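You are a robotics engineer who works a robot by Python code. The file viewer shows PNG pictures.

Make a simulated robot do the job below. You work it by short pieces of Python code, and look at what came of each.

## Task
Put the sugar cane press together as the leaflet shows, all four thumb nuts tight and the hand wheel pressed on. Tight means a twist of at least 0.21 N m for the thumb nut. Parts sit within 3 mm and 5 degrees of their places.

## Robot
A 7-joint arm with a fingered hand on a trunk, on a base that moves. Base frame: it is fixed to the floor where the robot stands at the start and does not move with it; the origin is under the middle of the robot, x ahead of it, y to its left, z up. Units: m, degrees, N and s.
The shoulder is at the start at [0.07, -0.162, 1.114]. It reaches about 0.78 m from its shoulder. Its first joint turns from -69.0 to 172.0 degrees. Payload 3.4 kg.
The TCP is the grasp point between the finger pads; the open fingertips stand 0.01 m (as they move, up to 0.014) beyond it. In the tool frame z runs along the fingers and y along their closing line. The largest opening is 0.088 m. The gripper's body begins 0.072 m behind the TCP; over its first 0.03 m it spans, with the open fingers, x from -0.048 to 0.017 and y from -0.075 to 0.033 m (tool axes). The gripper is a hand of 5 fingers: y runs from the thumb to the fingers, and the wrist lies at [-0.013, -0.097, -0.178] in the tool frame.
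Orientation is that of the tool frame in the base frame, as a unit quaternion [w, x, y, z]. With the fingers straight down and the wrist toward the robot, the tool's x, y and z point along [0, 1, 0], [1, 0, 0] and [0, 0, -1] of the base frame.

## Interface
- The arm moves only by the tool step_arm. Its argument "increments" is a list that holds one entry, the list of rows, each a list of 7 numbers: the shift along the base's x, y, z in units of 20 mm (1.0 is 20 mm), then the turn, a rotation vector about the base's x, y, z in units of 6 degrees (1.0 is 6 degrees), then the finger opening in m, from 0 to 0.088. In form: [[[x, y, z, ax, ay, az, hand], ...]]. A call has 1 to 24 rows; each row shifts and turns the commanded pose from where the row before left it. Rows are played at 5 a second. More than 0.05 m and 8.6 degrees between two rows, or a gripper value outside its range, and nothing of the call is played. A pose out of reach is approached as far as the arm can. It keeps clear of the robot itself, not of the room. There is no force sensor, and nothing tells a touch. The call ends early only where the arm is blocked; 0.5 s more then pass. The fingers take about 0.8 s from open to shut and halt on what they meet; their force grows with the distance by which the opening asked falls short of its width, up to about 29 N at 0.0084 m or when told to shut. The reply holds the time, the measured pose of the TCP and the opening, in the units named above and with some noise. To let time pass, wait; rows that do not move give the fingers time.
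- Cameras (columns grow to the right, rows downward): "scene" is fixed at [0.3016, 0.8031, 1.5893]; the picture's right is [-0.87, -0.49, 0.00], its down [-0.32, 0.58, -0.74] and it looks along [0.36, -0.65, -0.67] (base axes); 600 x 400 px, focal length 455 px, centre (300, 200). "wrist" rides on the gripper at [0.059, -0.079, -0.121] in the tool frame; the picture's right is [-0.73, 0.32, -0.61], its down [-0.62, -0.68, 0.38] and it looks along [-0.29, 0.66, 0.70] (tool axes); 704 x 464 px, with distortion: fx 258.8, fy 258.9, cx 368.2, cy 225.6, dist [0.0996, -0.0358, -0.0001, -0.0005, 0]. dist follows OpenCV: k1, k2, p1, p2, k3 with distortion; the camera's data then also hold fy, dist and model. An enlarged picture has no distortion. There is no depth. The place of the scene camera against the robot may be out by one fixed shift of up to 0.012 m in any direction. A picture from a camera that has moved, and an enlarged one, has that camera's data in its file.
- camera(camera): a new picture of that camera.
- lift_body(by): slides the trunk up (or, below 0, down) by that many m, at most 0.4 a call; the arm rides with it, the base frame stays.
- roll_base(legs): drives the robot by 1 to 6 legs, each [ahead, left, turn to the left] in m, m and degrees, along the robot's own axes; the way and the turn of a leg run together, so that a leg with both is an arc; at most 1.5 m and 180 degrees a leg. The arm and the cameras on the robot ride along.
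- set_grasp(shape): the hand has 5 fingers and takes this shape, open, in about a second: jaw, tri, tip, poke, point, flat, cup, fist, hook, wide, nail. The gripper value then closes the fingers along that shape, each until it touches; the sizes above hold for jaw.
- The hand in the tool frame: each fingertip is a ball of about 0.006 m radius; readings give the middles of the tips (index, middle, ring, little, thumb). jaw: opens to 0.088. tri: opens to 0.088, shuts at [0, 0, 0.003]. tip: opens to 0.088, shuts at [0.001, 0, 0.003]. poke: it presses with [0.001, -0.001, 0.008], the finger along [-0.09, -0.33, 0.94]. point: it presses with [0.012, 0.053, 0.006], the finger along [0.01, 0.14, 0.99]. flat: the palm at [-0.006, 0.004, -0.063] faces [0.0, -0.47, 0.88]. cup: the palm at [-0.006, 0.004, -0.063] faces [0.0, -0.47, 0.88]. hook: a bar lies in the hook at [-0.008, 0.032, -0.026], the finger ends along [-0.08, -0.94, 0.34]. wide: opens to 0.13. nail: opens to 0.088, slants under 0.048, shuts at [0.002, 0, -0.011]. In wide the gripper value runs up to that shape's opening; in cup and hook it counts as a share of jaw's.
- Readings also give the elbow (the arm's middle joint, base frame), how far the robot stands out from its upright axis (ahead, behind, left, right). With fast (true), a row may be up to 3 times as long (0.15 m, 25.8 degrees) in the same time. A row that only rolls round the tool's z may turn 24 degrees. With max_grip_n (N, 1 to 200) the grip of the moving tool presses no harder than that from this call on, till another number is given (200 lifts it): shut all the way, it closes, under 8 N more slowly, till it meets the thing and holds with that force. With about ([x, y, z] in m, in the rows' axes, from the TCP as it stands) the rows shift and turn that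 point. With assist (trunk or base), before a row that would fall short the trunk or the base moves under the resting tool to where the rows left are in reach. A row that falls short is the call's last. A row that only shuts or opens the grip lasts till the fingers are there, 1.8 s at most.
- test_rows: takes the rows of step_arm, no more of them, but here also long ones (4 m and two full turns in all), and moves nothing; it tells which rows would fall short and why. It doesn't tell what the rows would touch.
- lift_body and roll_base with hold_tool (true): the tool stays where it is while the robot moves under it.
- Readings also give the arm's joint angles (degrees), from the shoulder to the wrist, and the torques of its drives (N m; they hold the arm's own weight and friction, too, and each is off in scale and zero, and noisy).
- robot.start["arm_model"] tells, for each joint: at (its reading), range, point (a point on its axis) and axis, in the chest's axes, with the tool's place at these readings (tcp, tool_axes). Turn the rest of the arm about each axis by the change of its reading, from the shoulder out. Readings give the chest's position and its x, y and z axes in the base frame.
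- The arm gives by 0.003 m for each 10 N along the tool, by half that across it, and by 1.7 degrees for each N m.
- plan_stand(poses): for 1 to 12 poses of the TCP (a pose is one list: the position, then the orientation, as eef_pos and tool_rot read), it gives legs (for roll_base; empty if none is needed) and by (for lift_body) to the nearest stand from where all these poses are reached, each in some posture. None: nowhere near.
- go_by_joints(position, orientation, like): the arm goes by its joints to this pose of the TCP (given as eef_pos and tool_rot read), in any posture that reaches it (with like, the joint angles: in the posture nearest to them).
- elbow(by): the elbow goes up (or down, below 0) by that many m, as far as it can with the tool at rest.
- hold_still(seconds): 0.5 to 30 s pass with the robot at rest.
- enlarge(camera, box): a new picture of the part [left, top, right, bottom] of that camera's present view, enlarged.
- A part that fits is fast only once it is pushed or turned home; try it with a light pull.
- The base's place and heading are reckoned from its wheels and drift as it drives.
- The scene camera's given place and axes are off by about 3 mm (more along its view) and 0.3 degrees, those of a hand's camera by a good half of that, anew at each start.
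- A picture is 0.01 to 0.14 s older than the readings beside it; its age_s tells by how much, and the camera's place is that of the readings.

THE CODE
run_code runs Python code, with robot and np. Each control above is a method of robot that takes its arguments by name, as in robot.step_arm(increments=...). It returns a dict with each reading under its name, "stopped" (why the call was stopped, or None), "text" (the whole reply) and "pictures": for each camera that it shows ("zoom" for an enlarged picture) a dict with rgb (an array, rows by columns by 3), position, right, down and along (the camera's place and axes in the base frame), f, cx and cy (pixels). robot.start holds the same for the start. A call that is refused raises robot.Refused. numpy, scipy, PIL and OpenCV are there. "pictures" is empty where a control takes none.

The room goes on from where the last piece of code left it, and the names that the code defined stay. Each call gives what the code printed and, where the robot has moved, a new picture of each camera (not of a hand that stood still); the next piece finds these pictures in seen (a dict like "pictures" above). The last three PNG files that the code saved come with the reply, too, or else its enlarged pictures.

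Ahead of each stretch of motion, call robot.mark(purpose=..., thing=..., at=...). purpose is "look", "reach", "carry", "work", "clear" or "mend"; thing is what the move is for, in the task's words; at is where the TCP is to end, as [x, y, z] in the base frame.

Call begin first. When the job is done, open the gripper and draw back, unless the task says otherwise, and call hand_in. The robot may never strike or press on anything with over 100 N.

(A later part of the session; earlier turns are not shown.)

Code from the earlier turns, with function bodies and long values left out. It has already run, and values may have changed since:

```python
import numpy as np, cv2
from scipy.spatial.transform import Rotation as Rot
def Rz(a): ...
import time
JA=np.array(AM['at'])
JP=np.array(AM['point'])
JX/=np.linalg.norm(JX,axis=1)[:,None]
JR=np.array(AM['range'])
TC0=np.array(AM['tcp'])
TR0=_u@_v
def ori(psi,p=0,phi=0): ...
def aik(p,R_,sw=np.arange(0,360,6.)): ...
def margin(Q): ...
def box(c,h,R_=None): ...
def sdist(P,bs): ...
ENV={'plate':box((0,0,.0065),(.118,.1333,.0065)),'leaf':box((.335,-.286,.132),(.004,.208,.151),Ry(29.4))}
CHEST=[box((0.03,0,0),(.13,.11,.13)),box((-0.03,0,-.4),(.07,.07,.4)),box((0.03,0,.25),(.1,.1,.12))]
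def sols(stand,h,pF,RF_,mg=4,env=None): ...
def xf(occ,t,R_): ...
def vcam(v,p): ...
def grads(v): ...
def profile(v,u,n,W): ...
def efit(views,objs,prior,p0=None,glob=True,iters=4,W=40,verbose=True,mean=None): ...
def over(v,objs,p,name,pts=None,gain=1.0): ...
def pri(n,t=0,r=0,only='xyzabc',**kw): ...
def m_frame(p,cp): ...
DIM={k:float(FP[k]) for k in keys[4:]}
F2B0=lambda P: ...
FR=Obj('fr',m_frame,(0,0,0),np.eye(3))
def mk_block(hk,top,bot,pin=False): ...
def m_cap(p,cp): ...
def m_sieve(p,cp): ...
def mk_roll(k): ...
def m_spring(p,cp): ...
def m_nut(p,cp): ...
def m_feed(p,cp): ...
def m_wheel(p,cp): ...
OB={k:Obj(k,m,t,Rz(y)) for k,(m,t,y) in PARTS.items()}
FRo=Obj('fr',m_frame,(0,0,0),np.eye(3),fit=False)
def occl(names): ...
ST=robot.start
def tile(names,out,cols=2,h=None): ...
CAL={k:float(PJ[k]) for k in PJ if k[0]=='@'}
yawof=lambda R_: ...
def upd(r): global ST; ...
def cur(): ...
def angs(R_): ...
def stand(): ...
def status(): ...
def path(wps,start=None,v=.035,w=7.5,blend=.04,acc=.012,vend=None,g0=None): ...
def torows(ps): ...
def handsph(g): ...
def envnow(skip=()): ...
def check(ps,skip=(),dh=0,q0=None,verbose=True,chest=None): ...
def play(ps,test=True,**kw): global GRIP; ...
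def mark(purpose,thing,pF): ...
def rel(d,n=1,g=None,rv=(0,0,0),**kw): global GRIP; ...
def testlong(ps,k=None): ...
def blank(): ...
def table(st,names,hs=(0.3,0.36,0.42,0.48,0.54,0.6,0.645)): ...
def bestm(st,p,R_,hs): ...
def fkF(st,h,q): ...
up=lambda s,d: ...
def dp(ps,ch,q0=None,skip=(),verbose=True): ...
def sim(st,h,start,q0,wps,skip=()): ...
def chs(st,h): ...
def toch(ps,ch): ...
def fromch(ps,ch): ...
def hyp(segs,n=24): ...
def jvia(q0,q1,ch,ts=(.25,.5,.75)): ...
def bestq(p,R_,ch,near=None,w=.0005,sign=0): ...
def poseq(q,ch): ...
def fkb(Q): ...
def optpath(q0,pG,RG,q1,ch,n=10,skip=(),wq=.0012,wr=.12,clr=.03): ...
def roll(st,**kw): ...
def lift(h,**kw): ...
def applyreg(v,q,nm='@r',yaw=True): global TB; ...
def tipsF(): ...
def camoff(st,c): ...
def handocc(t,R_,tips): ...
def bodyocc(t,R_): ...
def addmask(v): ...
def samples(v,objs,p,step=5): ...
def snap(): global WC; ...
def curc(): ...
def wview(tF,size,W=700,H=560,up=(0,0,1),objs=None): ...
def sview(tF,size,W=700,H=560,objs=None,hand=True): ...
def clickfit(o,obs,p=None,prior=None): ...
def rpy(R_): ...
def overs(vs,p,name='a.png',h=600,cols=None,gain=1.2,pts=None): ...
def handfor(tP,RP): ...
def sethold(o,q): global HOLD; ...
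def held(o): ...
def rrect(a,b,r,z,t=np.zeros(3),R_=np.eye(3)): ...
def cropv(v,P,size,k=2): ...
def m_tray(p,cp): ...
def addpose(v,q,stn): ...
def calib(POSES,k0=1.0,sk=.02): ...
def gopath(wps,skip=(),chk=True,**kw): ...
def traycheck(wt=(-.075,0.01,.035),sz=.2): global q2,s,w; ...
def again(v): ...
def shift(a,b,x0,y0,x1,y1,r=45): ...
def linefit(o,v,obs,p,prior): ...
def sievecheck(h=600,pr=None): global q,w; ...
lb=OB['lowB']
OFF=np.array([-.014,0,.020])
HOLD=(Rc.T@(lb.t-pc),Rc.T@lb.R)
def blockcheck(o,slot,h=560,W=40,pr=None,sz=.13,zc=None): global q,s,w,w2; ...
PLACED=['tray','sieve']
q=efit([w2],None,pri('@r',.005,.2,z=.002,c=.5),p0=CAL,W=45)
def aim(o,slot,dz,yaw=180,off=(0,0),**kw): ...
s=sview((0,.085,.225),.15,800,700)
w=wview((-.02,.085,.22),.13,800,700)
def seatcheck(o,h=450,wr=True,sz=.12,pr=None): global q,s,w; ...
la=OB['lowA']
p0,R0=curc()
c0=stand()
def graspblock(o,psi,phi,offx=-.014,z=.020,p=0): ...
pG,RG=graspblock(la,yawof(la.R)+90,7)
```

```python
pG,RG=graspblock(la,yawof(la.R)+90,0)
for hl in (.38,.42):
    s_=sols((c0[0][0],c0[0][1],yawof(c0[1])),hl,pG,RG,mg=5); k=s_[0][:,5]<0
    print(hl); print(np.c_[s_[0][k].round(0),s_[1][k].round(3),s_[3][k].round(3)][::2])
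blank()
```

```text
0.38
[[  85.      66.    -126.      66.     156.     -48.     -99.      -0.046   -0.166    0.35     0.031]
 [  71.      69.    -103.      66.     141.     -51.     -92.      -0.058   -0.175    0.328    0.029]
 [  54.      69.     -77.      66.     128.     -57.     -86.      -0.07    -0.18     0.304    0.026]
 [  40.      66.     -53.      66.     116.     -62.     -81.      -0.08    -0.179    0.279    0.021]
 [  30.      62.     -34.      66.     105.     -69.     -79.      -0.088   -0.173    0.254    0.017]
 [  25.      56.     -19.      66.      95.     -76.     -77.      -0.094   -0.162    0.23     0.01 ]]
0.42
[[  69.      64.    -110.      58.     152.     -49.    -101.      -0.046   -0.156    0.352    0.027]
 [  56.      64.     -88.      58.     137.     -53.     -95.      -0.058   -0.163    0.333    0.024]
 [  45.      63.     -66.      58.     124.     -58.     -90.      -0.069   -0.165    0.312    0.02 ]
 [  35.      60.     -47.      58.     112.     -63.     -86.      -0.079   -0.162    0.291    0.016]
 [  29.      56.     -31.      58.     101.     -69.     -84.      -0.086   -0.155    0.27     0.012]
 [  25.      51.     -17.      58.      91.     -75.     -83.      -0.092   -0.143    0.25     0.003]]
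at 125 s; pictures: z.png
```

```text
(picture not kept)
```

```python
hl=.38; d=c0[0][2]-hl
Pa=path([(p0+[0,0,.075],R0,.044),((.06,.04,.28),ori(88,0,-3),.044),(pG+[0,0,.05+d],RG,.044)],start=(p0,R0),v=.038)
mark('reach','lower bearing block',pG); play(Pa); status()
ch=(np.r_[c0[0][:2],hl],c0[1]); qn=np.array(ST['joint angles'])
for dz in (.15,.08,0): check([(cur()[0]-[0,0,d-dz],cur()[1],.044)]*2,['lowA'],chest=(ch[0]+[0,0,dz],ch[1]),q0=qn)
lift(hl); snap(); status()
def near(o,r=.25,n=5): return sorted([b for k,b in OB.items() if k!=o.n and k not in PLACED and k[0]!='r' and k!='tray' and np.linalg.norm(b.t-o.t)<r],key=lambda b:np.linalg.norm(b.t-o.t))[:n]
def pregrasp(o,sz=.10,h=500,zc=.012,pr=None):
    global w,q
    w=wview(o.t+[0,0,zc],sz,800,640,objs=[o]+occl([b.n for b in near(o)])+[FRo]); q=efit([w],None,pr or {**pri('@r',.003,.12,z=.002),**pri(o.n,0,.5,'c')},p0=CAL,W=45); overs([w],q,h=h); applyreg(w,q,yaw=False); o.t,o.R=o.pose(q)
pregrasp(la)
```

```text
t 127.5 tcp [ 0.1636 -0.0337  0.3082] ang [83.96 -0.17  0.32] open 0.0434 q [37.1, 68.1, -41.2, 72.0, 109.5, -69.4, -73.4] elbow [-0.089 -0.189  0.527] chest [-0.407  0.156  0.62 ] 22.2 stopped None
rows 1 margin 13 bad [] {'fing': (0.1044, 'post1-1', 1), 'wrist': (0.1035, 'stud1-1', 1), 'palm': (0.2992, 'wallback', 0), 'arm': (0.3911, 'feed1', 1)} q [ 40.  69. -46.  72. 112. -68. -74.]
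rows 1 margin 13 bad [] {'fing': (0.1089, 'topB3', 0), 'wrist': (0.0495, 'stud1-1', 0), 'arm': (0.1066, 'stud-1-1', 1), 'palm': (0.2992, 'wallback', 0)} q [ 40.  69. -46.  72. 112. -68. -74.]
rows 1 margin 13 bad [] {'fing': (0.0396, 'topB1', 1), 'arm': (0.0365, 'stud1-1', 0), 'palm': (0.1534, 'stud11', 1), 'wrist': (0.0245, 'post1-1', 1)} q [ 40.  69. -46.  72. 112. -68. -74.]
t 130.8 tcp [ 0.1655 -0.0332  0.0694] ang [83.96 -0.15  0.21] open 0.0434 q [38.1, 68.3, -43.0, 71.6, 110.2, -68.8, -73.9] elbow [-0.087 -0.188  0.289] chest [-0.407  0.156  0.383] 22.2 stopped None
n 440 inl 0.84 @r_x=-3.00(0.37) @r_y=1.47(0.39) @r_z=0.23(0.37) @r_a=-0.06(0.11) @r_b=-0.03(0.10) @r_c=0.02(0.12) lowA_c=-0.14(0.16)
reg: tcp moved [-3.   1.4  0.2] tilt -0.06 -0.03 yaw 0.02
at 131 s; pictures: scene, wrist, a.png
```

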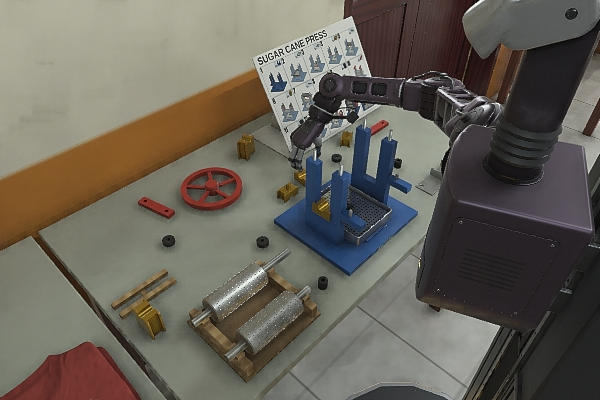

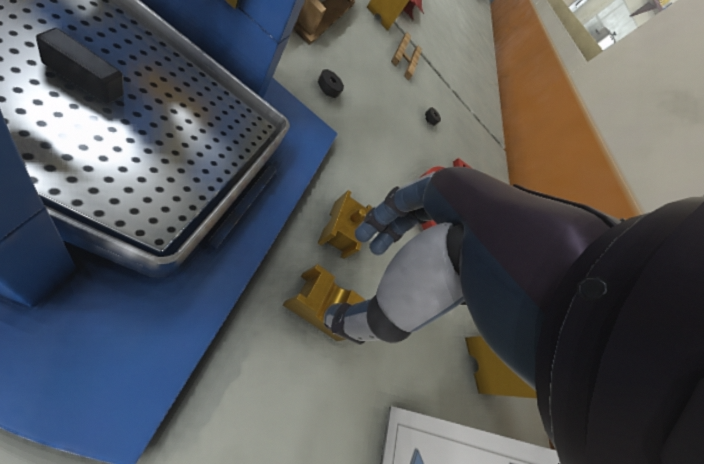

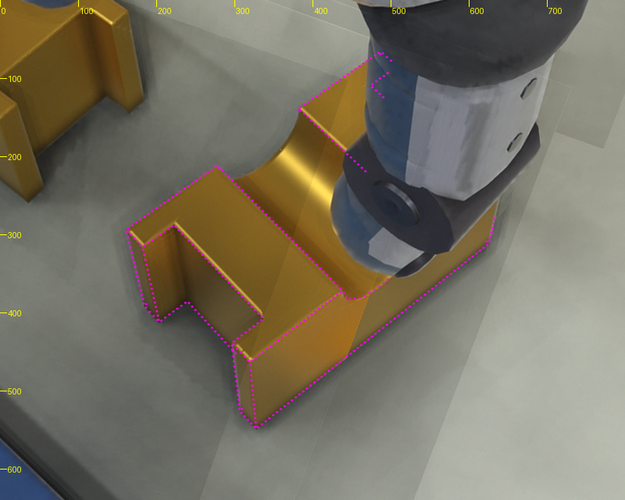

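```python
def grab(o,pG,RG,g0,F=24,skip=()):
    global HOLD
    gopath([(pG+[0,0,.022],RG,g0+.002),(pG,RG,g0)],[o.n]+list(skip),v=.016,acc=.008)
    rel([0,0,0],1,g=0.,max_grip_n=F); snap(); print('open',ST['gripper_width'],ST['fingertips'])
    pc,Rc=curc(); HOLD=(Rc.T@(o.t-pc),Rc.T@o.R)
def inhand(o,sz=.09,zc=.012,pr=None,h=420,scene=True):
    global w,s,q
    held(o); w=wview(o.t+o.R@[0,0,zc],sz,800,640,objs=[o]); vs_=[w]
    if scene: s=sview(o.t+o.R@[0,0,zc],sz*1.35,500,400,objs=[o,FRo]); vs_.append(s)
    q=efit(vs_,None,{**(pr or pri(o.n,.002,2.5)),**(pri('@r',.0015,.1) if scene else {})},p0=CAL,W=45); overs(vs_,q,h=h)
    if scene: applyreg(w,q,yaw=False)
    sethold(o,q); held(o); print(o.t,rpy(o.R),'hold',HOLD[0])
pG,RG=graspblock(la,yawof(la.R)+90,0,offx=-.0125,z=.0195)
grab(la,pG,RG,.04,26)
mark('carry','lower bearing block',(-.013,-.085,.18))
lift(.63); snap(); inhand(la)
```

```text
rows 5 margin 13 bad [] {'fing': (0.0105, 'topB2', 5), 'arm': (0.0196, 'post1-1', 5), 'palm': (0.1519, 'stud11', 0), 'wrist': (0.0238, 'post1-1', 0)} q [ 39.  65. -50.  64. 114. -64. -82.]
  miss cam [-2.2  0.6 -2.3] eef [-2.1  1.4 -2.6] deg [ 0.28 -0.06 -0.19]
open 0.02 [[0.009, 0.0162, 0.0032], [-0.0068, 0.0157, 0.0026], [-0.0205, -0.0057, -0.0527], [-0.0304, -0.0069, -0.0588], [-0.0002, -0.02, 0.0014]]
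n 496 inl 0.84 lowA_x=-2.14(0.70) lowA_y=0.58(0.77) lowA_z=-1.18(0.58) lowA_a=0.40(0.21) lowA_b=2.80(0.19) lowA_c=-0.67(0.18) @r_x=1.04(0.73) @r_y=0.59(0.80) @r_z=-0.05(0.65) @r_a=0.00(0.10) @r_b=-0.02(0.10) @r_c=0.00(0.10)
reg: tcp moved [ 1.1  0.6 -0. ] tilt 0.0 -0.02 yaw 0.0
[ 0.1756 -0.0351  0.2451] [ 0.17  2.87 -7.13] hold [-0.0113 -0.0008  0.0184]
at 138 s; pictures: scene, wrist, a.png
```

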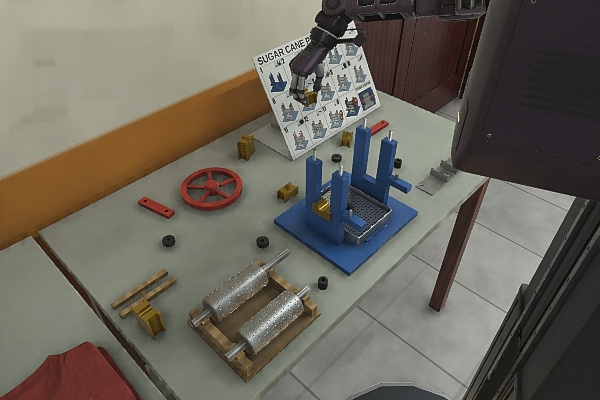

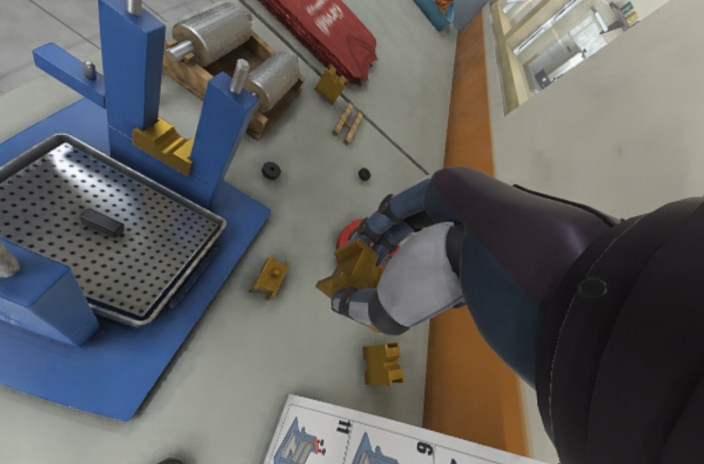

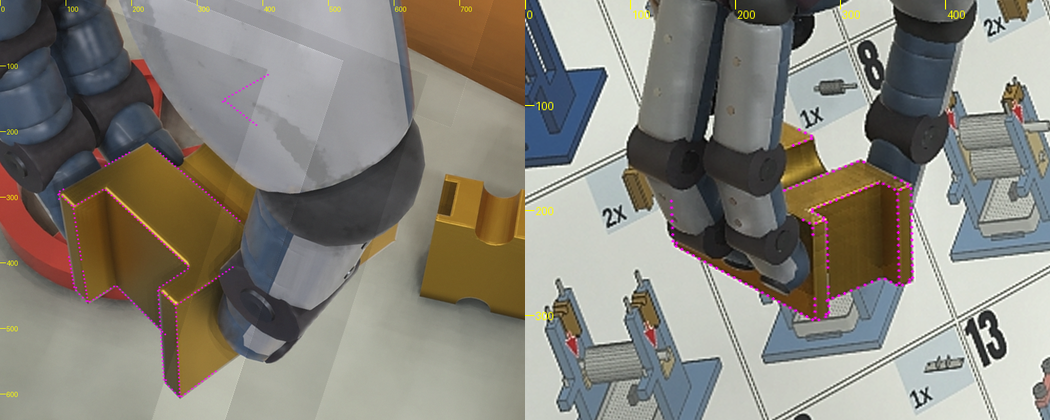

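```python
def qseq(ps,q0=None,chest=None):
    q=np.array(ST['joint angles'] if q0 is None else q0,float);c,A=chest or stand();out=[]
    for p,R_,g in ps:
        s_=aik(A.T@(p-c),A.T@R_,np.arange(0,360,1.))
        if s_ is None: out.append(q*np.nan); continue
        Q,el,w_=s_;m=margin(Q);j=np.argmin(np.where(m>-1,((Q-q)**2).sum(1),1e12));q=Q[j];out.append(q)
    return np.array(out)
p_,R_=handfor((0,-DIM['py'],DIM['H']+.02),Rz(0)); print(p_,angs(R_))
wps=[((.10,-.06,.285),ori(87,0,-2),0.),(p_+[0,0,.03],R_,0.),(p_,R_,0.)]
ps=path(wps,start=curc(),v=.028,acc=.008,blend=.025); print(qseq(ps).round(0)); print(qseq(path([(p_-[0,0,.075],R_,0)],start=(p_,R_)),q0=qseq(ps)[-1])[-1].round(0))
gopath(wps,['lowA'],v=.028,acc=.008,blend=.025); status(); held(la); blockcheck(la,-1)
```

```text
[-0.0122 -0.0841  0.2474] [90.49  0.18 -2.83]
[[  35.   64.  -44.   65.  111.  -66.  -80.]
 [  33.   66.  -43.   68.  112.  -64.  -80.]
 [  29.   70.  -43.   74.  114.  -62.  -80.]
 [  26.   75.  -43.   79.  118.  -59.  -81.]
 [  22.   79.  -43.   84.  121.  -55.  -83.]
 [  19.   86.  -47.   90.  128.  -49.  -87.]
 [  25.   91.  -60.   96.  134.  -44.  -93.]
 [  25.   95.  -65.  101.  139.  -39.  -99.]
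 [  23.   98.  -69.  105.  144.  -36. -105.]
 [  21.   99.  -70.  106.  147.  -33. -110.]
 [  24.   97.  -73.  104.  147.  -32. -111.]
 [  21.   96.  -72.  103.  148.  -32. -112.]]
[  12.   84.  -67.   90.  149.  -31. -120.]
rows 11 margin 9 bad [] {'fing': (0.0113, 'stud-1-1', 11), 'wrist': (0.1761, 'stud-1-1', 1), 'palm': (0.2986, 'wallback', 0), 'arm': (0.5283, 'nut10', 0)} q [  -2.   97.  -52.  103.  155.  -30. -118.]
  miss cam [-0.6  0.9  1.7] eef [-0.7  1.5  2.2] deg [-0.18 -0.01  0.06]
t 141.0 tcp [-0.0129 -0.0826  0.2495] ang [90.67 -0.01 -2.77] open 0.0196 q [5.9, 96.3, -58.0, 103.3, 150.4, -30.6, -114.0] elbow [-0.155 -0.243  0.639] chest [-0.41   0.155  0.626] 22.2 stopped None
n 2722 inl 0.82 @r_x=0.95(0.13) @r_y=-1.08(0.17) @r_z=0.50(0.16) @r_a=0.06(0.03) @r_b=-0.03(0.03) @r_c=-0.14(0.03) @q_x=0.05(0.23) @q_y=0.20(0.35) @q_z=-0.06(0.28) lowA_x=1.63(0.09) lowA_y=-0.73(0.15) lowA_z=0.36(0.14) lowA_a=0.15(0.23) lowA_b=0.77(0.19) lowA_c=1.49(0.20)
part [ 1.06  0.11 22.09] [-0.02  0.76  1.55]
at 141 s; pictures: scene, wrist, a.png
```

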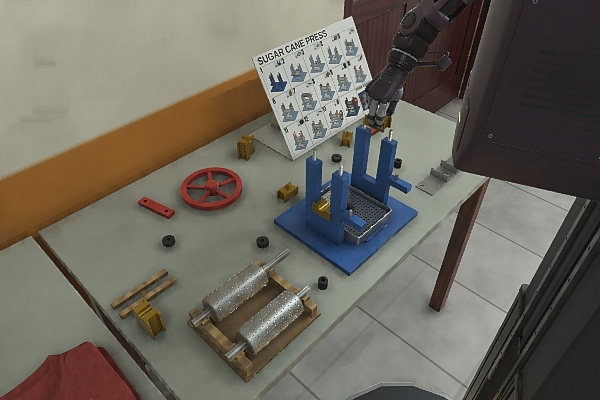

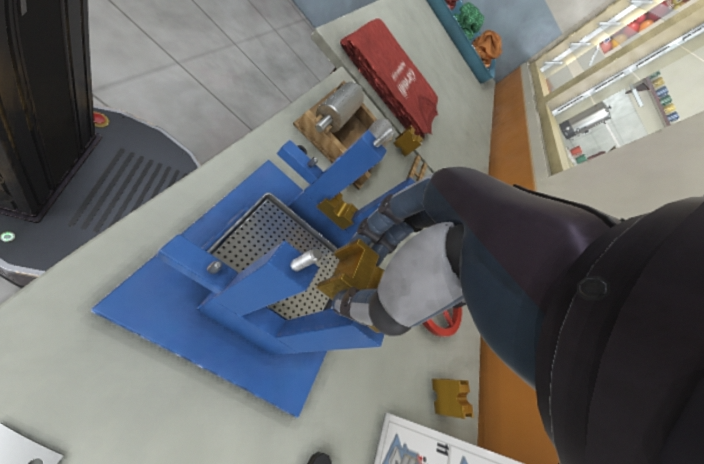

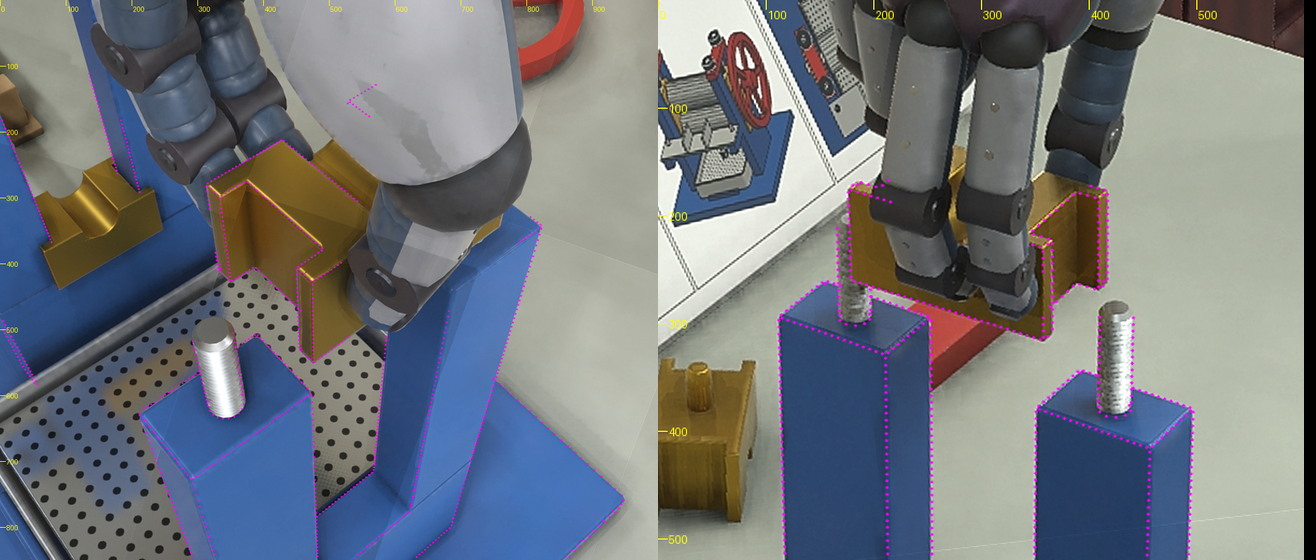

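```python
p_,R_=aim(la,-1,.003,yaw=0)
gopath([(p_+[0,0,.008],R_,0.),(p_,R_,0.)],chk=False,v=.008,acc=.004); held(la); status(); blockcheck(la,-1,sz=.11,h=450)
```

```text
reg: tcp moved [ 1.2 -1.1  0.6] tilt 0.06 -0.03 yaw -0.14
  miss cam [-0.5  0.2 -0.5] eef [-1.2  0.7 -1. ] deg [0.07 0.19 0.02]
t 142.2 tcp [-0.0141 -0.0834  0.2295] ang [88.91  0.11 -3.34] open 0.0196 q [5.7, 93.4, -59.7, 101.4, 151.5, -28.1, -116.2] elbow [-0.153 -0.246  0.625] chest [-0.408  0.155  0.627] 22.1 stopped None
n 2569 inl 0.80 @r_x=0.60(0.12) @r_y=0.03(0.15) @r_z=-0.63(0.16) @r_a=-0.00(0.04) @r_b=0.04(0.04) @r_c=0.04(0.03) @q_x=-0.10(0.23) @q_y=0.27(0.35) @q_z=-0.23(0.28) lowA_x=0.47(0.09) lowA_y=0.15(0.14) lowA_z=-1.01(0.14) lowA_a=-0.43(0.21) lowA_b=0.37(0.18) lowA_c=0.02(0.18)
part [-0.11  0.39  1.48] [-0.36  0.56  0.04]
at 142 s; pictures: scene, wrist, a.png
```

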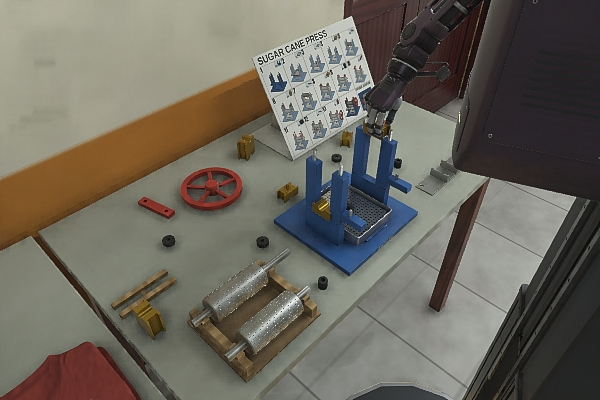

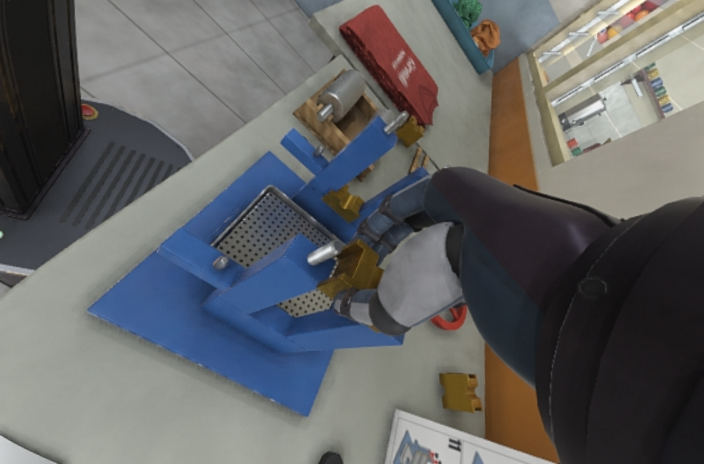

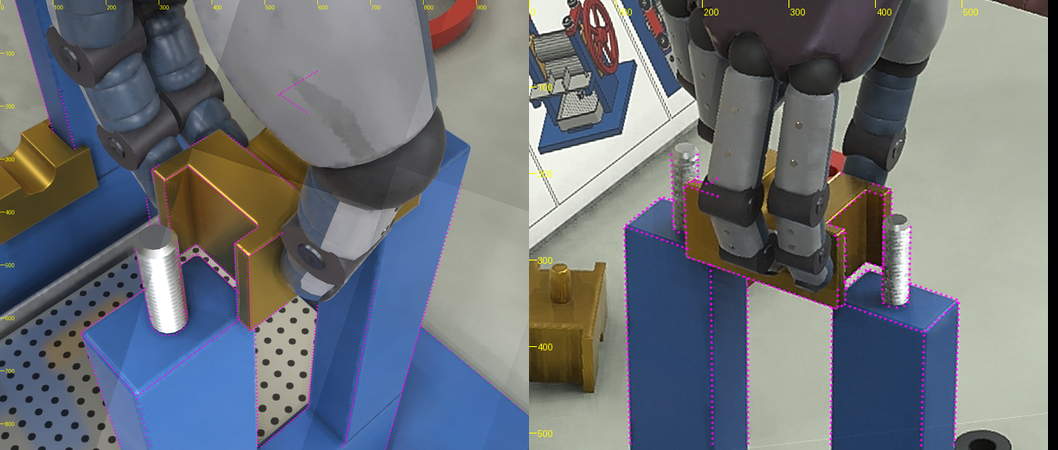

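```python
def insert(o,slot,yaw,ztcp,release=.042,thing=''):
    p_,R_=aim(o,slot,-.007,yaw=yaw); tq=np.array(ST['joint torques'])
    gopath([(p_+[0,0,.008],R_,0.),(p_,R_,0.)],chk=False,v=.005,acc=.004,blend=.001); held(o); print('dtq',np.array(ST['joint torques'])-tq); blockcheck(o,slot,sz=.11,h=380)
    t,Rb=o.pose(q)
    if t[2]-DIM['H']>-.0045 or max(abs(rpy(Rb)[:2]))>2.5: print('NOT IN'); return False
    applyreg(w,q); sethold(o,q); p0,R0=curc()
    gopath([(np.r_[p0[:2]-(t[:2]-[0,slot*DIM['py']])*.6,ztcp],R0,0.)],chk=False,v=.009,acc=.004); held(o); print('dtq',np.array(ST['joint torques'])-tq,o.t)
    return True
if insert(la,-1,0,.181):
    mark('clear','lower bearing block',(-.014,-.085,.27)); rel([0,0,0],1,g=.042); snap()
    la.t,la.R=np.array([0,-DIM['py'],DIM['hw']]),Rz(0); seatcheck(la); status()
```

```text
reg: tcp moved [ 0.5  0.1 -0.7] tilt -0.0 0.04 yaw 0.04
  miss cam [ 1.1  0.  -0.2] eef [ 0.4 -0.1 -0.2] deg [ 0.04 -0.33  0.14]
dtq [ 0.07  0.66  0.1  -0.11  0.04 -0.11 -0.03]
n 2561 inl 0.77 @r_x=-1.29(0.11) @r_y=0.08(0.15) @r_z=0.92(0.15) @r_a=0.04(0.04) @r_b=0.07(0.04) @r_c=-0.07(0.03) @q_x=-0.03(0.23) @q_y=0.25(0.35) @q_z=-0.18(0.28) lowA_x=-1.30(0.11) lowA_y=0.24(0.16) lowA_z=0.78(0.14) lowA_a=0.26(0.25) lowA_b=-0.00(0.22) lowA_c=-0.10(0.20)
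part [-0.06  0.32 -6.33] [ 0.3  -0.33  0.03]
reg: tcp moved [-1.3  0.1  0.9] tilt 0.04 0.07 yaw -0.07
  miss cam [-0.5  0.3  0.6] eef [-1.1  1.2 -0.8] deg [ 0.1   0.02 -0.08]
dtq [-0.28  0.61 -0.13  0.38  0.11 -0.16 -0.05] [-0.0005 -0.0844  0.1635]
n 1319 inl 0.83 lowA_x=0.03(0.10) lowA_y=-0.23(0.11) lowA_z=0.33(0.09) lowA_a=0.54(0.24) lowA_b=-0.16(0.22) lowA_c=-0.35(0.14) @r_x=0.65(0.21) @r_y=-0.67(0.27) @r_z=-1.28(0.27) @r_a=0.04(0.06) @r_b=0.03(0.05) @r_c=0.11(0.07)
lowA [  0.  -85.   79.7] [ 0.54 -0.16 -0.35]
t 146.4 tcp [-0.0149 -0.084   0.1815] ang [89.01  0.56 -4.21] open 0.043 q [5.3, 85.3, -61.1, 93.3, 152.1, -28.1, -121.8] elbow [-0.153 -0.242  0.576] chest [-0.409  0.156  0.627] 22.1 stopped None
at 146 s; pictures: scene, wrist, a.png
```

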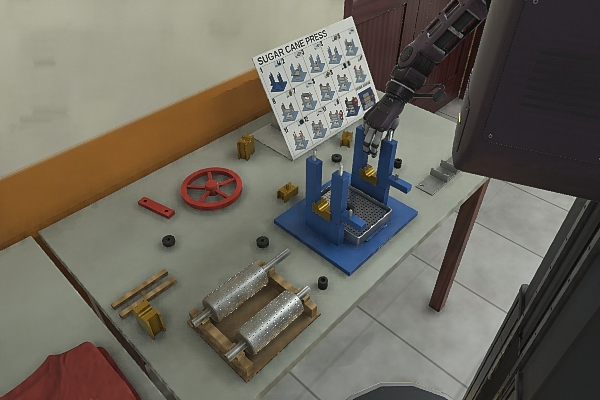

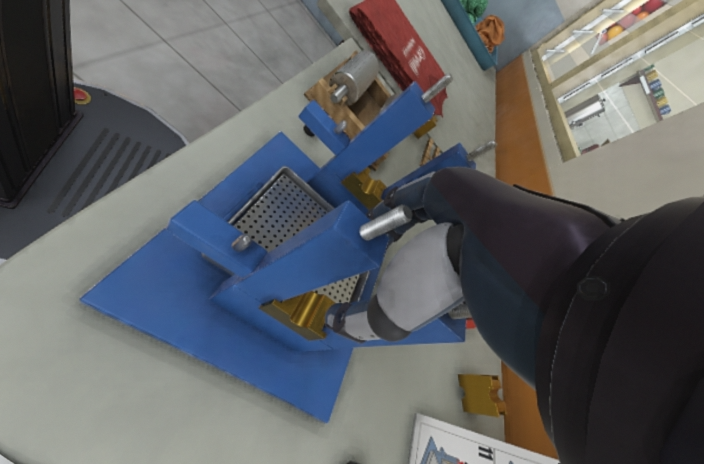

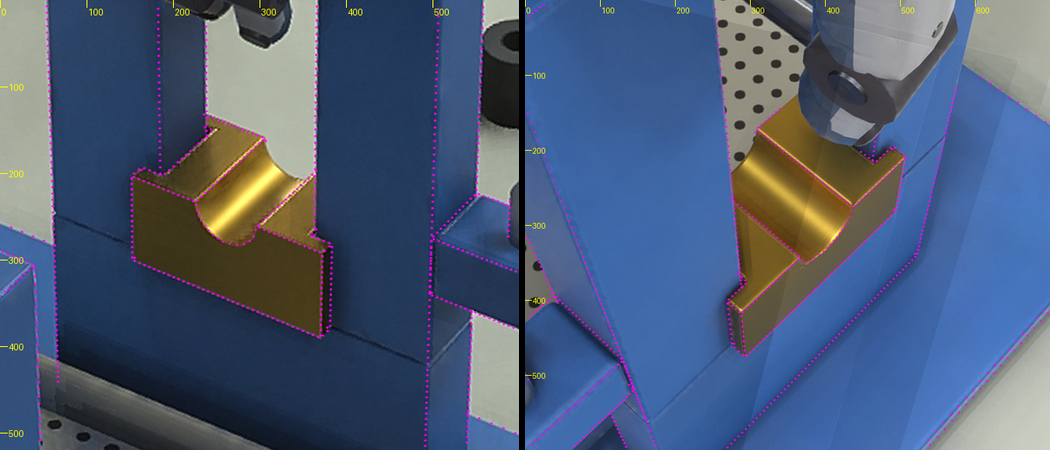

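```python
applyreg(w,q); la.t,la.R=la.pose(q); PLACED.append('lowA')
def gs(ps,ch,q0,skip=(),tag=''):
    Q=qseq(ps,q0,ch); e=[b for k,b in envnow(skip).items()]
    m=margin(Q); st=np.nanmax(np.abs(np.diff(Q,axis=0))) if len(Q)>1 else 0
    print('  %-8s margin %3.0f@%d/%d j%d step %2.0f q4min %3.0f'%(tag,np.nanmin(m),np.nanargmin(m),len(Q)-1,1+np.argmin(np.minimum(Q-JR[:,0],JR[:,1]-Q)[np.nanargmin(m)]),st,np.nanmin(Q[:,3])),'NAN' if np.isnan(Q).any() else '',Q[-1].round(0)); return Q[-1]
def rollgrasp(c,psi,p): 
    R_=ori(psi,p); return np.array(c)-R_@np.array([-.005,0,-.010]),R_
r1=OB['r1']; zL=DIM['hw']+DIM['hl']; p0,R0=curc(); c0=stand(); qn=np.array(ST['joint angles']); mb=OB['midB']
Pa=path([(p0+[0,0,.075],R0,.05),((-.02,-.06,.29),ori(60,10),.07)],start=(p0,R0)); qa=gs(Pa,c0,qn,tag='out')
for L2 in [(-0.47,0.30,12),(-0.46,0.33,15),(-0.45,0.36,15),(-0.47,0.36,20)]:
    print(L2); ch=chs(L2,.627); s0=fromch(toch(Pa[-1:],c0),ch)[0][:2]
    g,Rg=rollgrasp(r1.t,0,15); Pb=path([(g+[0,0,.1],Rg,None),(g,Rg,None)],start=s0); qb=gs(Pb,ch,qa,tag='r1')
    u,Ru=rollgrasp((0,0,.275),0,25); pp,Rp=rollgrasp((0,0,zL),0,18)
    Pc=path([(g+[0,0,.1],Rg,None),((-.07,.22,.265),Ru,None),(u,Ru,None),(pp,Rp,None)],start=(g,Rg)); qc=gs(Pc,ch,qb,tag='r1P')
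    pM,RM=graspblock(mb,yawof(mb.R)+90,0,offx=-.0125,z=.051)
    Pd=path([(u,Ru,None),((.03,.2,.3),ori(45,15),None),(pM+[0,0,.05+.627-.36],RM,None)],start=(pp,Rp)); qd=gs(Pd,ch,qc,tag='midB')
    Pe=path([(pM,RM,None)],start=(pM+[0,0,.05],RM)); qe=gs(Pe,chs(L2,.36),qd,tag='midBg')
    Pf=path([((-.013,.085,.31),ori(90,0,-2),None),((-.013,.085,.18),None,None)],start=(pM+[0,0,.27],RM)); qf=gs(Pf,chs(L2,.63),qe,tag='slotL')
blank()
```

```text
reg: tcp moved [ 0.4 -0.5 -1.3] tilt 0.04 0.03 yaw 0.11
  out      margin  -1@4/8 j5 step 18 q4min  93  [  64.  106. -113.  118.  162.  -14. -106.]
(-0.47, 0.3, 12)
  r1       margin  -1@11/17 j6 step 50 q4min  69  [ 18.  13. -86.  69. 145.  68. -67.]
  r1P      margin  -1@5/24 j6 step  8 q4min  69  [  2.  56. -52.  77. 128.  27. -53.]
  midB     margin  -1@15/22 j5 step 42 q4min  60  [  96.    6. -123.   60.  145.  -38.  -54.]
  midBg    margin  18@4/4 j5 step  2 q4min  55  [  89.    4. -124.   55.  146.  -36.  -59.]
  slotL    margin   9@19/19 j5 step  9 q4min  55  [  70.   62. -123.   77.  155.  -35. -114.]
(-0.46, 0.33, 15)
  r1       margin  -1@9/15 j6 step 42 q4min  75  [ 14.  20. -83.  75. 142.  69. -66.]
  r1P      margin  -1@7/24 j6 step 26 q4min  75  [ 26.  64. -99.  75. 125.  43. -22.]
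  midB     margin   0@13/22 j3 step 108 q4min  73  [ 80.  22. -89.  73. 101. -52. -33.]
  midBg    margin  29@0/4 j6 step  2 q4min  69  [ 74.  21. -90.  69. 100. -48. -38.]
  slotL    margin  26@19/19 j5 step  7 q4min  69  [  45.   71.  -89.   76.  138.  -43. -108.]
(-0.45, 0.36, 15)
  r1       margin  -1@10/14 j6 step 25 q4min  79  [ 14.  25. -87.  79. 143.  71. -62.]
  r1P      margin  -1@7/24 j6 step 34 q4min  72  [-15.  57. -33.  72. 103.  20. -30.]
  midB     margin  -1@18/22 j1 step 116 q4min  72  [ 55.  19. -46.  81.  71. -79. -34.]
  midBg    margin   2@0/4 j6 step  2 q4min  77  [ 51.  18. -47.  77.  69. -75. -39.]
  slotL    margin   6@3/19 j6 step  7 q4min  74  [  3.  63. -25.  74. 109. -62. -99.]
(-0.47, 0.36, 20)
  r1       margin  -1@8/14 j6 step 28 q4min  79  [ 15.  28. -85.  79. 145.  70. -60.]
  r1P      margin  -1@5/24 j6 step  9 q4min  68  [ 12.  67. -84.  68. 115.  39. -11.]
  midB     margin  -1@18/22 j2 step 109 q4min  68  [ 56.  26. -46.  80.  75. -77. -35.]
  midBg    margin   4@0/4 j6 step  2 q4min  76  [ 51.  25. -47.  76.  73. -73. -40.]
  slotL    margin   8@3/19 j6 step 16 q4min  70  [   2.   68.  -29.   70.  120.  -58. -105.]
at 146 s; pictures: z.png
```

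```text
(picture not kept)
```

```python
lib12=r'''
_K=[np.array([[0,-a[2],a[1]],[a[2],0,-a[0]],[-a[1],a[0],0]]) for a in JX]
def fkj(Q):
    n=len(Q);R_=np.tile(np.eye(3),(n,1,1));t=np.zeros((n,3));ps=np.zeros((n,7,3));ax=np.zeros((n,7,3));th=np.radians(Q-JA)
    for i in range(7):
        ps[:,i]=R_@JP[i]+t;ax[:,i]=R_@JX[i]
        Ri=np.eye(3)+np.sin(th[:,i])[:,None,None]*_K[i]+(1-np.cos(th[:,i]))[:,None,None]*(_K[i]@_K[i])
        t=t+(R_@(JP[i]-Ri@JP[i])[:,:,None])[:,:,0];R_=R_@Ri
    return R_@TC0+t,R_@TR0,ps,ax
def track(q0,P,RR,ch,wt=None):
    """least-joint-motion tracking of N paths: P (N,T,3), RR (N,T,3,3) in F"""
    c,A=ch;P=(P-c)@A;RR=A.T@RR;N,T=P.shape[:2];Q=np.tile(np.array(q0,float),(N,1)) if np.ndim(q0)==1 else q0.copy();out=[];PS=[];ER=[];wt=np.ones(7) if wt is None else wt
    for k in range(T):
        for it in range(3):
            p,R_,ps,ax=fkj(Q);D=RR[:,k]@R_.transpose(0,2,1)
            e=np.c_[P[:,k]-p,.15*np.c_[D[:,2,1]-D[:,1,2],D[:,0,2]-D[:,2,0],D[:,1,0]-D[:,0,1]]]
            if it==2: break
            J=np.concatenate([np.cross(ax,p[:,None]-ps),.3*ax],2).transpose(0,2,1)*wt
            Q=Q+np.clip(np.degrees(wt*(J.transpose(0,2,1)@np.linalg.solve(J@J.transpose(0,2,1)+2e-5*np.eye(6),e[:,:,None]))[:,:,0]),-30,30)
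        out.append(Q);PS.append(ps@A.T+c);ER.append(np.linalg.norm(e,axis=1))
    return np.stack(out,1),np.stack(PS,1),np.stack(ER,1)
def obst(skip=(),lowz=.0):
    e=[]
    for k,b in ENV.items():
        if k.startswith(('post','stud','leaf','arm','wallback')): e.append(b)
    for k,o in OB.items():
        if k in skip or k in('tray','sieve','lowA','lowB') : continue
        oc=xf(o.m(DIM,np.array([0,0,1.]))[1],np.zeros(3),np.eye(3));lo=np.full(3,9.);hi=-lo
        for c in oc:
            if c[0]=='b': r=np.abs(c[3])@c[2];lo=np.minimum(lo,c[1]-r);hi=np.maximum(hi,c[1]+r)
            else:
                a=np.abs(c[2]-c[1]);r=c[3]*(a<1e-6);lo=np.minimum(lo,np.minimum(c[1],c[2])-r);hi=np.maximum(hi,np.maximum(c[1],c[2])+r)
        b=(o.t+o.R@(lo+hi)/2,(hi-lo)/2,o.R)
        if b[0][2]+(np.abs(o.R)@b[1])[2]>.045: e.append(b)
    return e+[box((.167,0,0),(.335,.57,.04))] if lowz else e+[box((.167,0,-.02),(.335,.57,.02))]
def seg(a,b,n):
    t=np.linspace(0,1,n+1)[1:];rv=Rot.from_matrix(b[1]@a[1].T).as_rotvec()
    return a[0]+t[:,None]*(b[0]-a[0]),Rot.from_rotvec(t[:,None]*rv).as_matrix()@a[1]
def plan(start,goal,ch,q0,pre=(),post=(),after=(),skip=(),load=None,g=.05,tilt=1.,clr=.02,mg=20,seed=0,gens=14,N=160,T=14,init=None,verbose=True):
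    """start -> pre -> free curve -> goal -> post. after: further (pose list, chest) legs that only count for the joint margins"""
    rng=np.random.default_rng(seed);E_=obst(skip);H=handsph(g)[[0,1,2,3,5,11,16,18,22,25,32,46,50,53]]
    if load is not None: H=np.vstack([H,load])
    a=pre[-1] if len(pre) else start;b=goal;P0,R0_=seg(a,b,T);t=np.linspace(0,1,T+1)[1:];B=np.stack([np.sin(np.pi*t),np.sin(2*np.pi*t),np.sin(3*np.pi*t)],1)
    def chain(s,L):
        Ps=[np.zeros((0,3))];Rs=[np.zeros((0,3,3))]
        for x in L:
            n=int(max(1,np.linalg.norm(x[0]-s[0])/.05,np.degrees(Rot.from_matrix(x[1]@s[1].T).magnitude())/10)+.5);u,v=seg(s,x,n);Ps.append(u);Rs.append(v);s=x
        return np.concatenate(Ps),np.concatenate(Rs)
    Pp,Rp=chain(start,pre);Pq,Rq=chain(goal,post);qa=np.array(q0,float)
    if len(Pp): qa=track(qa,Pp[None],Rp[None],ch)[0][0,-1]
    AF=[(chain(L[0],L[1:]),c_) for L,c_ in after]
    sd=np.r_[np.tile([.06,.06,.06],1),np.tile([.025],3),np.tile([.012],3),np.tile([.3*tilt,.3*tilt,.4],1),np.tile([.15*tilt,.15*tilt,.2],1)]
    mu=np.zeros(15) if init is None else np.array(init,float);C=np.diag(sd**2);best=(1e9,)
    def ev(X):
        n=len(X);P=P0+B@X[:,:9].reshape(n,3,3);rv=B[:,:2]@X[:,9:].reshape(n,2,3);RR=Rot.from_rotvec(rv.reshape(-1,3)).as_matrix().reshape(n,T,3,3)@R0_
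        Pf=np.concatenate([P,np.tile(Pq,(n,1,1))],1);Rf=np.concatenate([RR,np.tile(Rq,(n,1,1,1))],1)
        Q,PS,ER=track(qa,Pf,Rf,ch);Qa=[Q];ERa=[ER];armc=[]
        def arm(PS,c_):
            u=np.linspace(0,1,5)[:,None,None,None];fa=PS[:,:,3]*(1-u)+PS[:,:,5]*u;ua=PS[:,:,1]*(1-u[2:4])+PS[:,:,3]*u[2:4]
            return np.minimum(np.minimum(sdist(fa[:4],E_).min(0)-.042,sdist(ua,E_).min(0)-.055),sdist((fa-c_[0])@c_[1],CHEST).min(0)-.045)
        armc.append(arm(PS,ch))
        for (Pa_,Ra_),c_ in AF:
            Q2,PS2,E2=track(Qa[-1][:,-1],np.tile(Pa_,(n,1,1)),np.tile(Ra_,(n,1,1,1)),c_);Qa.append(Q2);ERa.append(E2);armc.append(arm(PS2,c_))
        Qall=np.concatenate(Qa,1);m=np.minimum(Qall-JR[:,0],JR[:,1]-Qall);m[:,:,3]=np.minimum(m[:,:,3],Qall[:,:,3]-12)
        Xs=np.einsum('ntij,kj->ntki',RR[:,:-1],H[:,:3])+P[:,:-1,None];d=(sdist(Xs,E_)-H[:,3]).min(2);ac=np.concatenate(armc,1)
        Pa=np.concatenate([np.tile(a[0],(n,1,1)),P],1);dp_=np.diff(Pa,axis=1);L=np.linalg.norm(dp_,axis=2).sum(1)
        dq=np.diff(np.concatenate([np.tile(qa,(n,1,1)),Qall],1),axis=1)
        cost=L+.1*(X[:,9:11]**2).sum(1)/tilt**2+.1*(X[:,12:14]**2).sum(1)/tilt**2+.06*(X[:,11]**2+2*X[:,14]**2)+10*(np.diff(dp_,axis=1)**2).sum((1,2))+2e-5*(dq**2).sum((1,2))
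        cost+=3e-4*(np.maximum(mg-m,0)**2).sum((1,2))+3e-3*(np.maximum(6-m,0)**2).sum((1,2))+1500*(np.maximum(clr-d,0)**2).sum(1)+600*(np.maximum(.025-ac,0)**2).sum(1)+50*np.maximum(np.concatenate(ERa,1)-.002,0).sum(1)
        return cost,P,RR,Qall,m,d,ac,L,Q
    for k in range(gens):
        X=rng.multivariate_normal(mu,C,N);X[0]=mu
        if len(best)>1: X[1]=best[1]
        c=ev(X)[0];o=np.argsort(c)[:N//8]
        if c[o[0]]<best[0]: best=(c[o[0]],X[o[0]].copy())
        C=.35*C+.65*((X[o]-mu).T@(X[o]-mu))/len(o)+np.diag((sd*.02)**2);mu=X[o].mean(0)
    c,P,RR,Qall,m,d,ac,L,Q=ev(best[1][None]);j=np.unravel_index(m[0].argmin(),m[0].shape)
    if verbose: print('plan cost %.2f len %.2f (direct %.2f) margin %.0f (step %d/%d j%d) hand %.3f arm %.3f tilt %.0f yaw %.0f'%(c[0],L[0],np.linalg.norm(b[0]-a[0]),m.min(),j[0],len(m[0]),j[1]+1,d.min(),ac.min(),np.degrees(np.linalg.norm(best[1][9:11])),np.degrees(best[1][11])),'q',Q[0,-1].round(0),'end',Qall[0,-1].round(0))
    return [(x[0],x[1]) for x in pre]+[(P[0,i],RR[0,i]) for i in range(T)]+[(x[0],x[1]) for x in post],Q[0,-1],Qall[0,-1],c[0]
def withg(L,g0,g1,v=None):
    gg=np.linspace(g0,g1,len(L)+1)[1:];return [(a[0],a[1],float(x)) for a,x in zip(L,gg)]
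'''
open('lib12.py','w').write(lib12); exec(lib12)
t0=time.time()
g,Rg=rollgrasp(r1.t,0,15); u,Ru=rollgrasp((0,0,.275),0,25); pp,Rp=rollgrasp((0,0,zL),0,18)
for L2,hp in [((-0.46,0.33,15),.627),((-0.46,0.33,15),.52),((-0.47,0.38,15),.627)]:
    ch=chs(L2,.627); up_=(p0+[0,0,.09],R0)
    qa=track(qn,*[x[None] for x in seg((p0,R0),up_,3)],c0)[0][0,-1]; print(qa.round(0))
    s0=fromch(toch([(*up_,0)],c0),ch)[0][:2]; d=.627-hp
    Lp,q1,q2_,cst=plan(s0,(g+[0,0,.07+d],Rg),ch,qa,after=[([(g+[0,0,.07],Rg),(g,Rg)],chs(L2,hp))],skip=['r1'],g=.08)
print(time.time()-t0); blank()
```

```text
[   7.  100.  -60.  107.  157.  -28. -118.]
plan cost 0.52 len 0.38 (direct 0.36) margin 14 (step 0/15 j5) hand 0.047 arm 0.022 tilt 15 yaw 48 q [ -17.    4.  -28.   96.  128.   48. -113.] end [-13.   1. -26.  75. 113.  38. -95.]
[   7.  100.  -60.  107.  157.  -28. -118.]
plan cost 0.48 len 0.33 (direct 0.32) margin 17 (step 13/15 j6) hand 0.045 arm 0.024 tilt 10 yaw 18 q [-19.   4. -29. 121. -42. -64.  47.] end [-19.   4. -28. 106. -48. -52.  59.]
[   7.  100.  -60.  107.  157.  -28. -118.]
plan cost 0.38 len 0.32 (direct 0.31) margin 14 (step 0/15 j5) hand 0.052 arm 0.097 tilt 6 yaw 16 q [ -8.  26. -47. 100. 137.  60. -95.] end [ -5.  20. -48.  79. 128.  50. -82.]
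4.248404264450073
at 146 s; pictures: z.png
```

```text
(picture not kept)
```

```python
def rollload(R_,L0=.105,L1=.105):
    # spheres along the roller, in the tool frame (axis along tool x)
    return np.array([(-.005+x,0,-.010,.028) for x in(-.045,0,.045)]+[(-.005+x,0,-.010,.009) for x in(L0-.005,.08,-.08,-L1+.005)])
res_={}
for L2,hp,pg_ in [((-0.46,0.33,15),.52,15),((-0.47,0.38,15),.50,15),((-0.49,0.36,12),.48,15),((-0.49,0.36,12),.48,25),((-0.48,0.31,15),.48,20),((-0.50,0.33,20),.45,20)]:
    print(L2,hp,pg_); g,Rg=rollgrasp(r1.t,0,pg_)
    ch=chs(L2,.627); s0=fromch(toch([(*up_,0)],c0),ch)[0][:2]; d=.627-hp
    A_=plan(s0,(g+[0,0,.07+d],Rg),ch,qa,after=[([(g+[0,0,.07],Rg),(g,Rg)],chs(L2,hp))],skip=['r1'],g=.08)
    B_=plan((g+[0,0,.64-hp],Rg),(u,Ru),chs(L2,.64),A_[2],post=[(pp,Rp)],skip=['r1'],load=rollload(Ru),tilt=.4,clr=.012)
    res_[(L2,hp,pg_)]=(A_,B_)
blank()
```

```text
(-0.46, 0.33, 15) 0.52 15
plan cost 0.48 len 0.33 (direct 0.32) margin 17 (step 13/15 j6) hand 0.045 arm 0.024 tilt 10 yaw 18 q [-19.   4. -29. 121. -42. -64.  47.] end [-19.   4. -28. 106. -48. -52.  59.]
plan cost 0.43 len 0.39 (direct 0.38) margin 21 (step 7/17 j4) hand 0.012 arm 0.044 tilt 2 yaw 8 q [-18.  37.  -2.  71. -17.  -3.  61.] end [-18.  37.  -2.  71. -17.  -3.  61.]
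(-0.47, 0.38, 15) 0.5 15
plan cost 0.44 len 0.28 (direct 0.27) margin 15 (step 13/15 j4) hand 0.065 arm 0.033 tilt 6 yaw 21 q [-24.   3. -17. 129. -32. -60.  34.] end [-25.   2. -15. 114. -37. -46.  43.]
plan cost 0.43 len 0.38 (direct 0.38) margin 22 (step 6/17 j4) hand 0.012 arm 0.058 tilt 1 yaw 8 q [-14.  43.  -7.  59.   5.   6.  46.] end [-14.  43.  -7.  59.   5.   6.  46.]
(-0.49, 0.36, 12) 0.48 15
plan cost 0.48 len 0.32 (direct 0.31) margin 14 (step 13/15 j6) hand 0.067 arm 0.026 tilt 5 yaw 20 q [-16.   1. -22. 128. -32. -67.  32.] end [-18.   2. -20. 114. -36. -53.  41.]
plan cost 0.42 len 0.38 (direct 0.37) margin 21 (step 6/17 j4) hand 0.012 arm 0.049 tilt 1 yaw 5 q [ -6.  42. -14.  59.  11.   2.  39.] end [ -6.  42. -14.  59.  11.   2.  39.]
(-0.49, 0.36, 12) 0.48 25
plan cost 0.48 len 0.32 (direct 0.31) margin 17 (step 11/15 j4) hand 0.066 arm 0.028 tilt 13 yaw 18 q [-20.   5. -25. 125. -44. -56.  44.] end [-21.   3. -23. 110. -52. -43.  56.]
plan cost 0.42 len 0.38 (direct 0.37) margin 23 (step 6/17 j4) hand 0.012 arm 0.046 tilt 1 yaw 3 q [ -6.  41. -13.  59.  -6.   2.  55.] end [ -6.  41. -13.  59.  -6.   2.  55.]
(-0.48, 0.31, 15) 0.48 20
plan cost 0.54 len 0.35 (direct 0.33) margin 12 (step 13/15 j6) hand 0.037 arm 0.025 tilt 12 yaw 16 q [-14.   4. -33. 124. -46. -69.  47.] end [-15.   5. -32. 109. -51. -58.  59.]
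plan cost 0.41 len 0.38 (direct 0.37) margin 20 (step 7/17 j4) hand 0.012 arm 0.043 tilt 1 yaw 3 q [-14.  37.  -5.  70. -19.  -6.  64.] end [-14.  37.  -5.  70. -19.  -6.  64.]
(-0.5, 0.33, 20) 0.45 20
plan cost 0.52 len 0.31 (direct 0.28) margin 12 (step 13/15 j6) hand 0.062 arm 0.025 tilt 9 yaw 22 q [-16.   1. -21. 132. -39. -69.  36.] end [-19.   1. -20. 118. -44. -56.  47.]
plan cost 0.41 len 0.37 (direct 0.37) margin 20 (step 5/17 j4) hand 0.013 arm 0.046 tilt 1 yaw 2 q [-15.  38.   0.  64.  -3.  -1.  50.] end [-15.  38.   0.  64.  -3.  -1.  50.]
at 146 s; pictures: z.png
```

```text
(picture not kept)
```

```python
L2=(-0.47,0.35,15); hp=.51; g,Rg=rollgrasp(r1.t,0,18)
mark('clear','lower bearing block',up_[0])
gopath([(up_[0],up_[1],.06)],['lowA'],v=.03)
mark('reach','lower roller',g)
upd(robot.set_grasp(shape='jaw')); GRIP=.088
roll(L2); snap(); status()
def regframe(tg=(0,0,.12),sz=.40,objs=None,t=.005,c=.5,h=0):
    global w,q
    w=wview(tg,sz,900,900,objs=objs or [FR]+occl(PLACED)); q=efit([w],None,pri('@r',t,.2,z=.002,c=c),p0=CAL,W=45); applyreg(w,q)
    if h: overs([w],q,h=h)
regframe((0.02,.40,.03),.42,[OB[k] for k in('r1','r2','midB','nut4','nut3','spr1')],h=450)
ch=stand(); d=ch[0][2]-hp; qn=np.array(ST['joint angles'])
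A_=plan(curc(),(g+[0,0,.07+d],Rg),ch,qn,after=[([(g+[0,0,.07],Rg),(g,Rg)],(np.r_[ch[0][:2],hp],ch[1]))],skip=['r1'],g=.08)
ps=path(withg(A_[0],.088,.078),start=curc(),v=.04,w=8.2); gs(ps,ch,qn); testlong(ps)
```

```text
rows 5 margin -0 bad [] {'fing': (0.0108, 'post1-1', 0), 'palm': (0.0083, 'stud-1-1', 0), 'wrist': (0.4054, 'nut10', 0)} q [   2.  101.  -56.  107.  160.  -28. -120.]
  miss cam [-1.4  0.2 -1.2] eef [-1.5  0.1 -1.1] deg [-0.12  0.02 -0.04]
t 151.2 tcp [-0.108   0.0654  0.2713] ang [81.92  0.53 -4.45] open 0.0811 q [6.7, 100.8, -59.8, 107.5, 157.2, -28.0, -118.7] elbow [-0.271 -0.079  0.659] chest [-0.472  0.35   0.625] 15.1 stopped None
n 756 inl 0.72 @r_x=0.25(0.69) @r_y=0.63(0.45) @r_z=0.62(0.62) @r_a=0.04(0.06) @r_b=0.02(0.08) @r_c=-0.08(0.05)
reg: tcp moved [0.3 0.6 0.6] tilt 0.04 0.02 yaw -0.08
plan cost 0.46 len 0.31 (direct 0.30) margin 18 (step 11/15 j4) hand 0.056 arm 0.025 tilt 10 yaw 20 q [-22.   3. -23. 124. -41. -59.  43.] end [-22.   2. -21. 108. -48. -46.  54.]
           margin   7@0/19 j5 step 19 q4min 106  [-17.  13. -31. 124. -41. -66.  53.]
every row is in reach
at 157 s; pictures: scene, wrist, a.png
```

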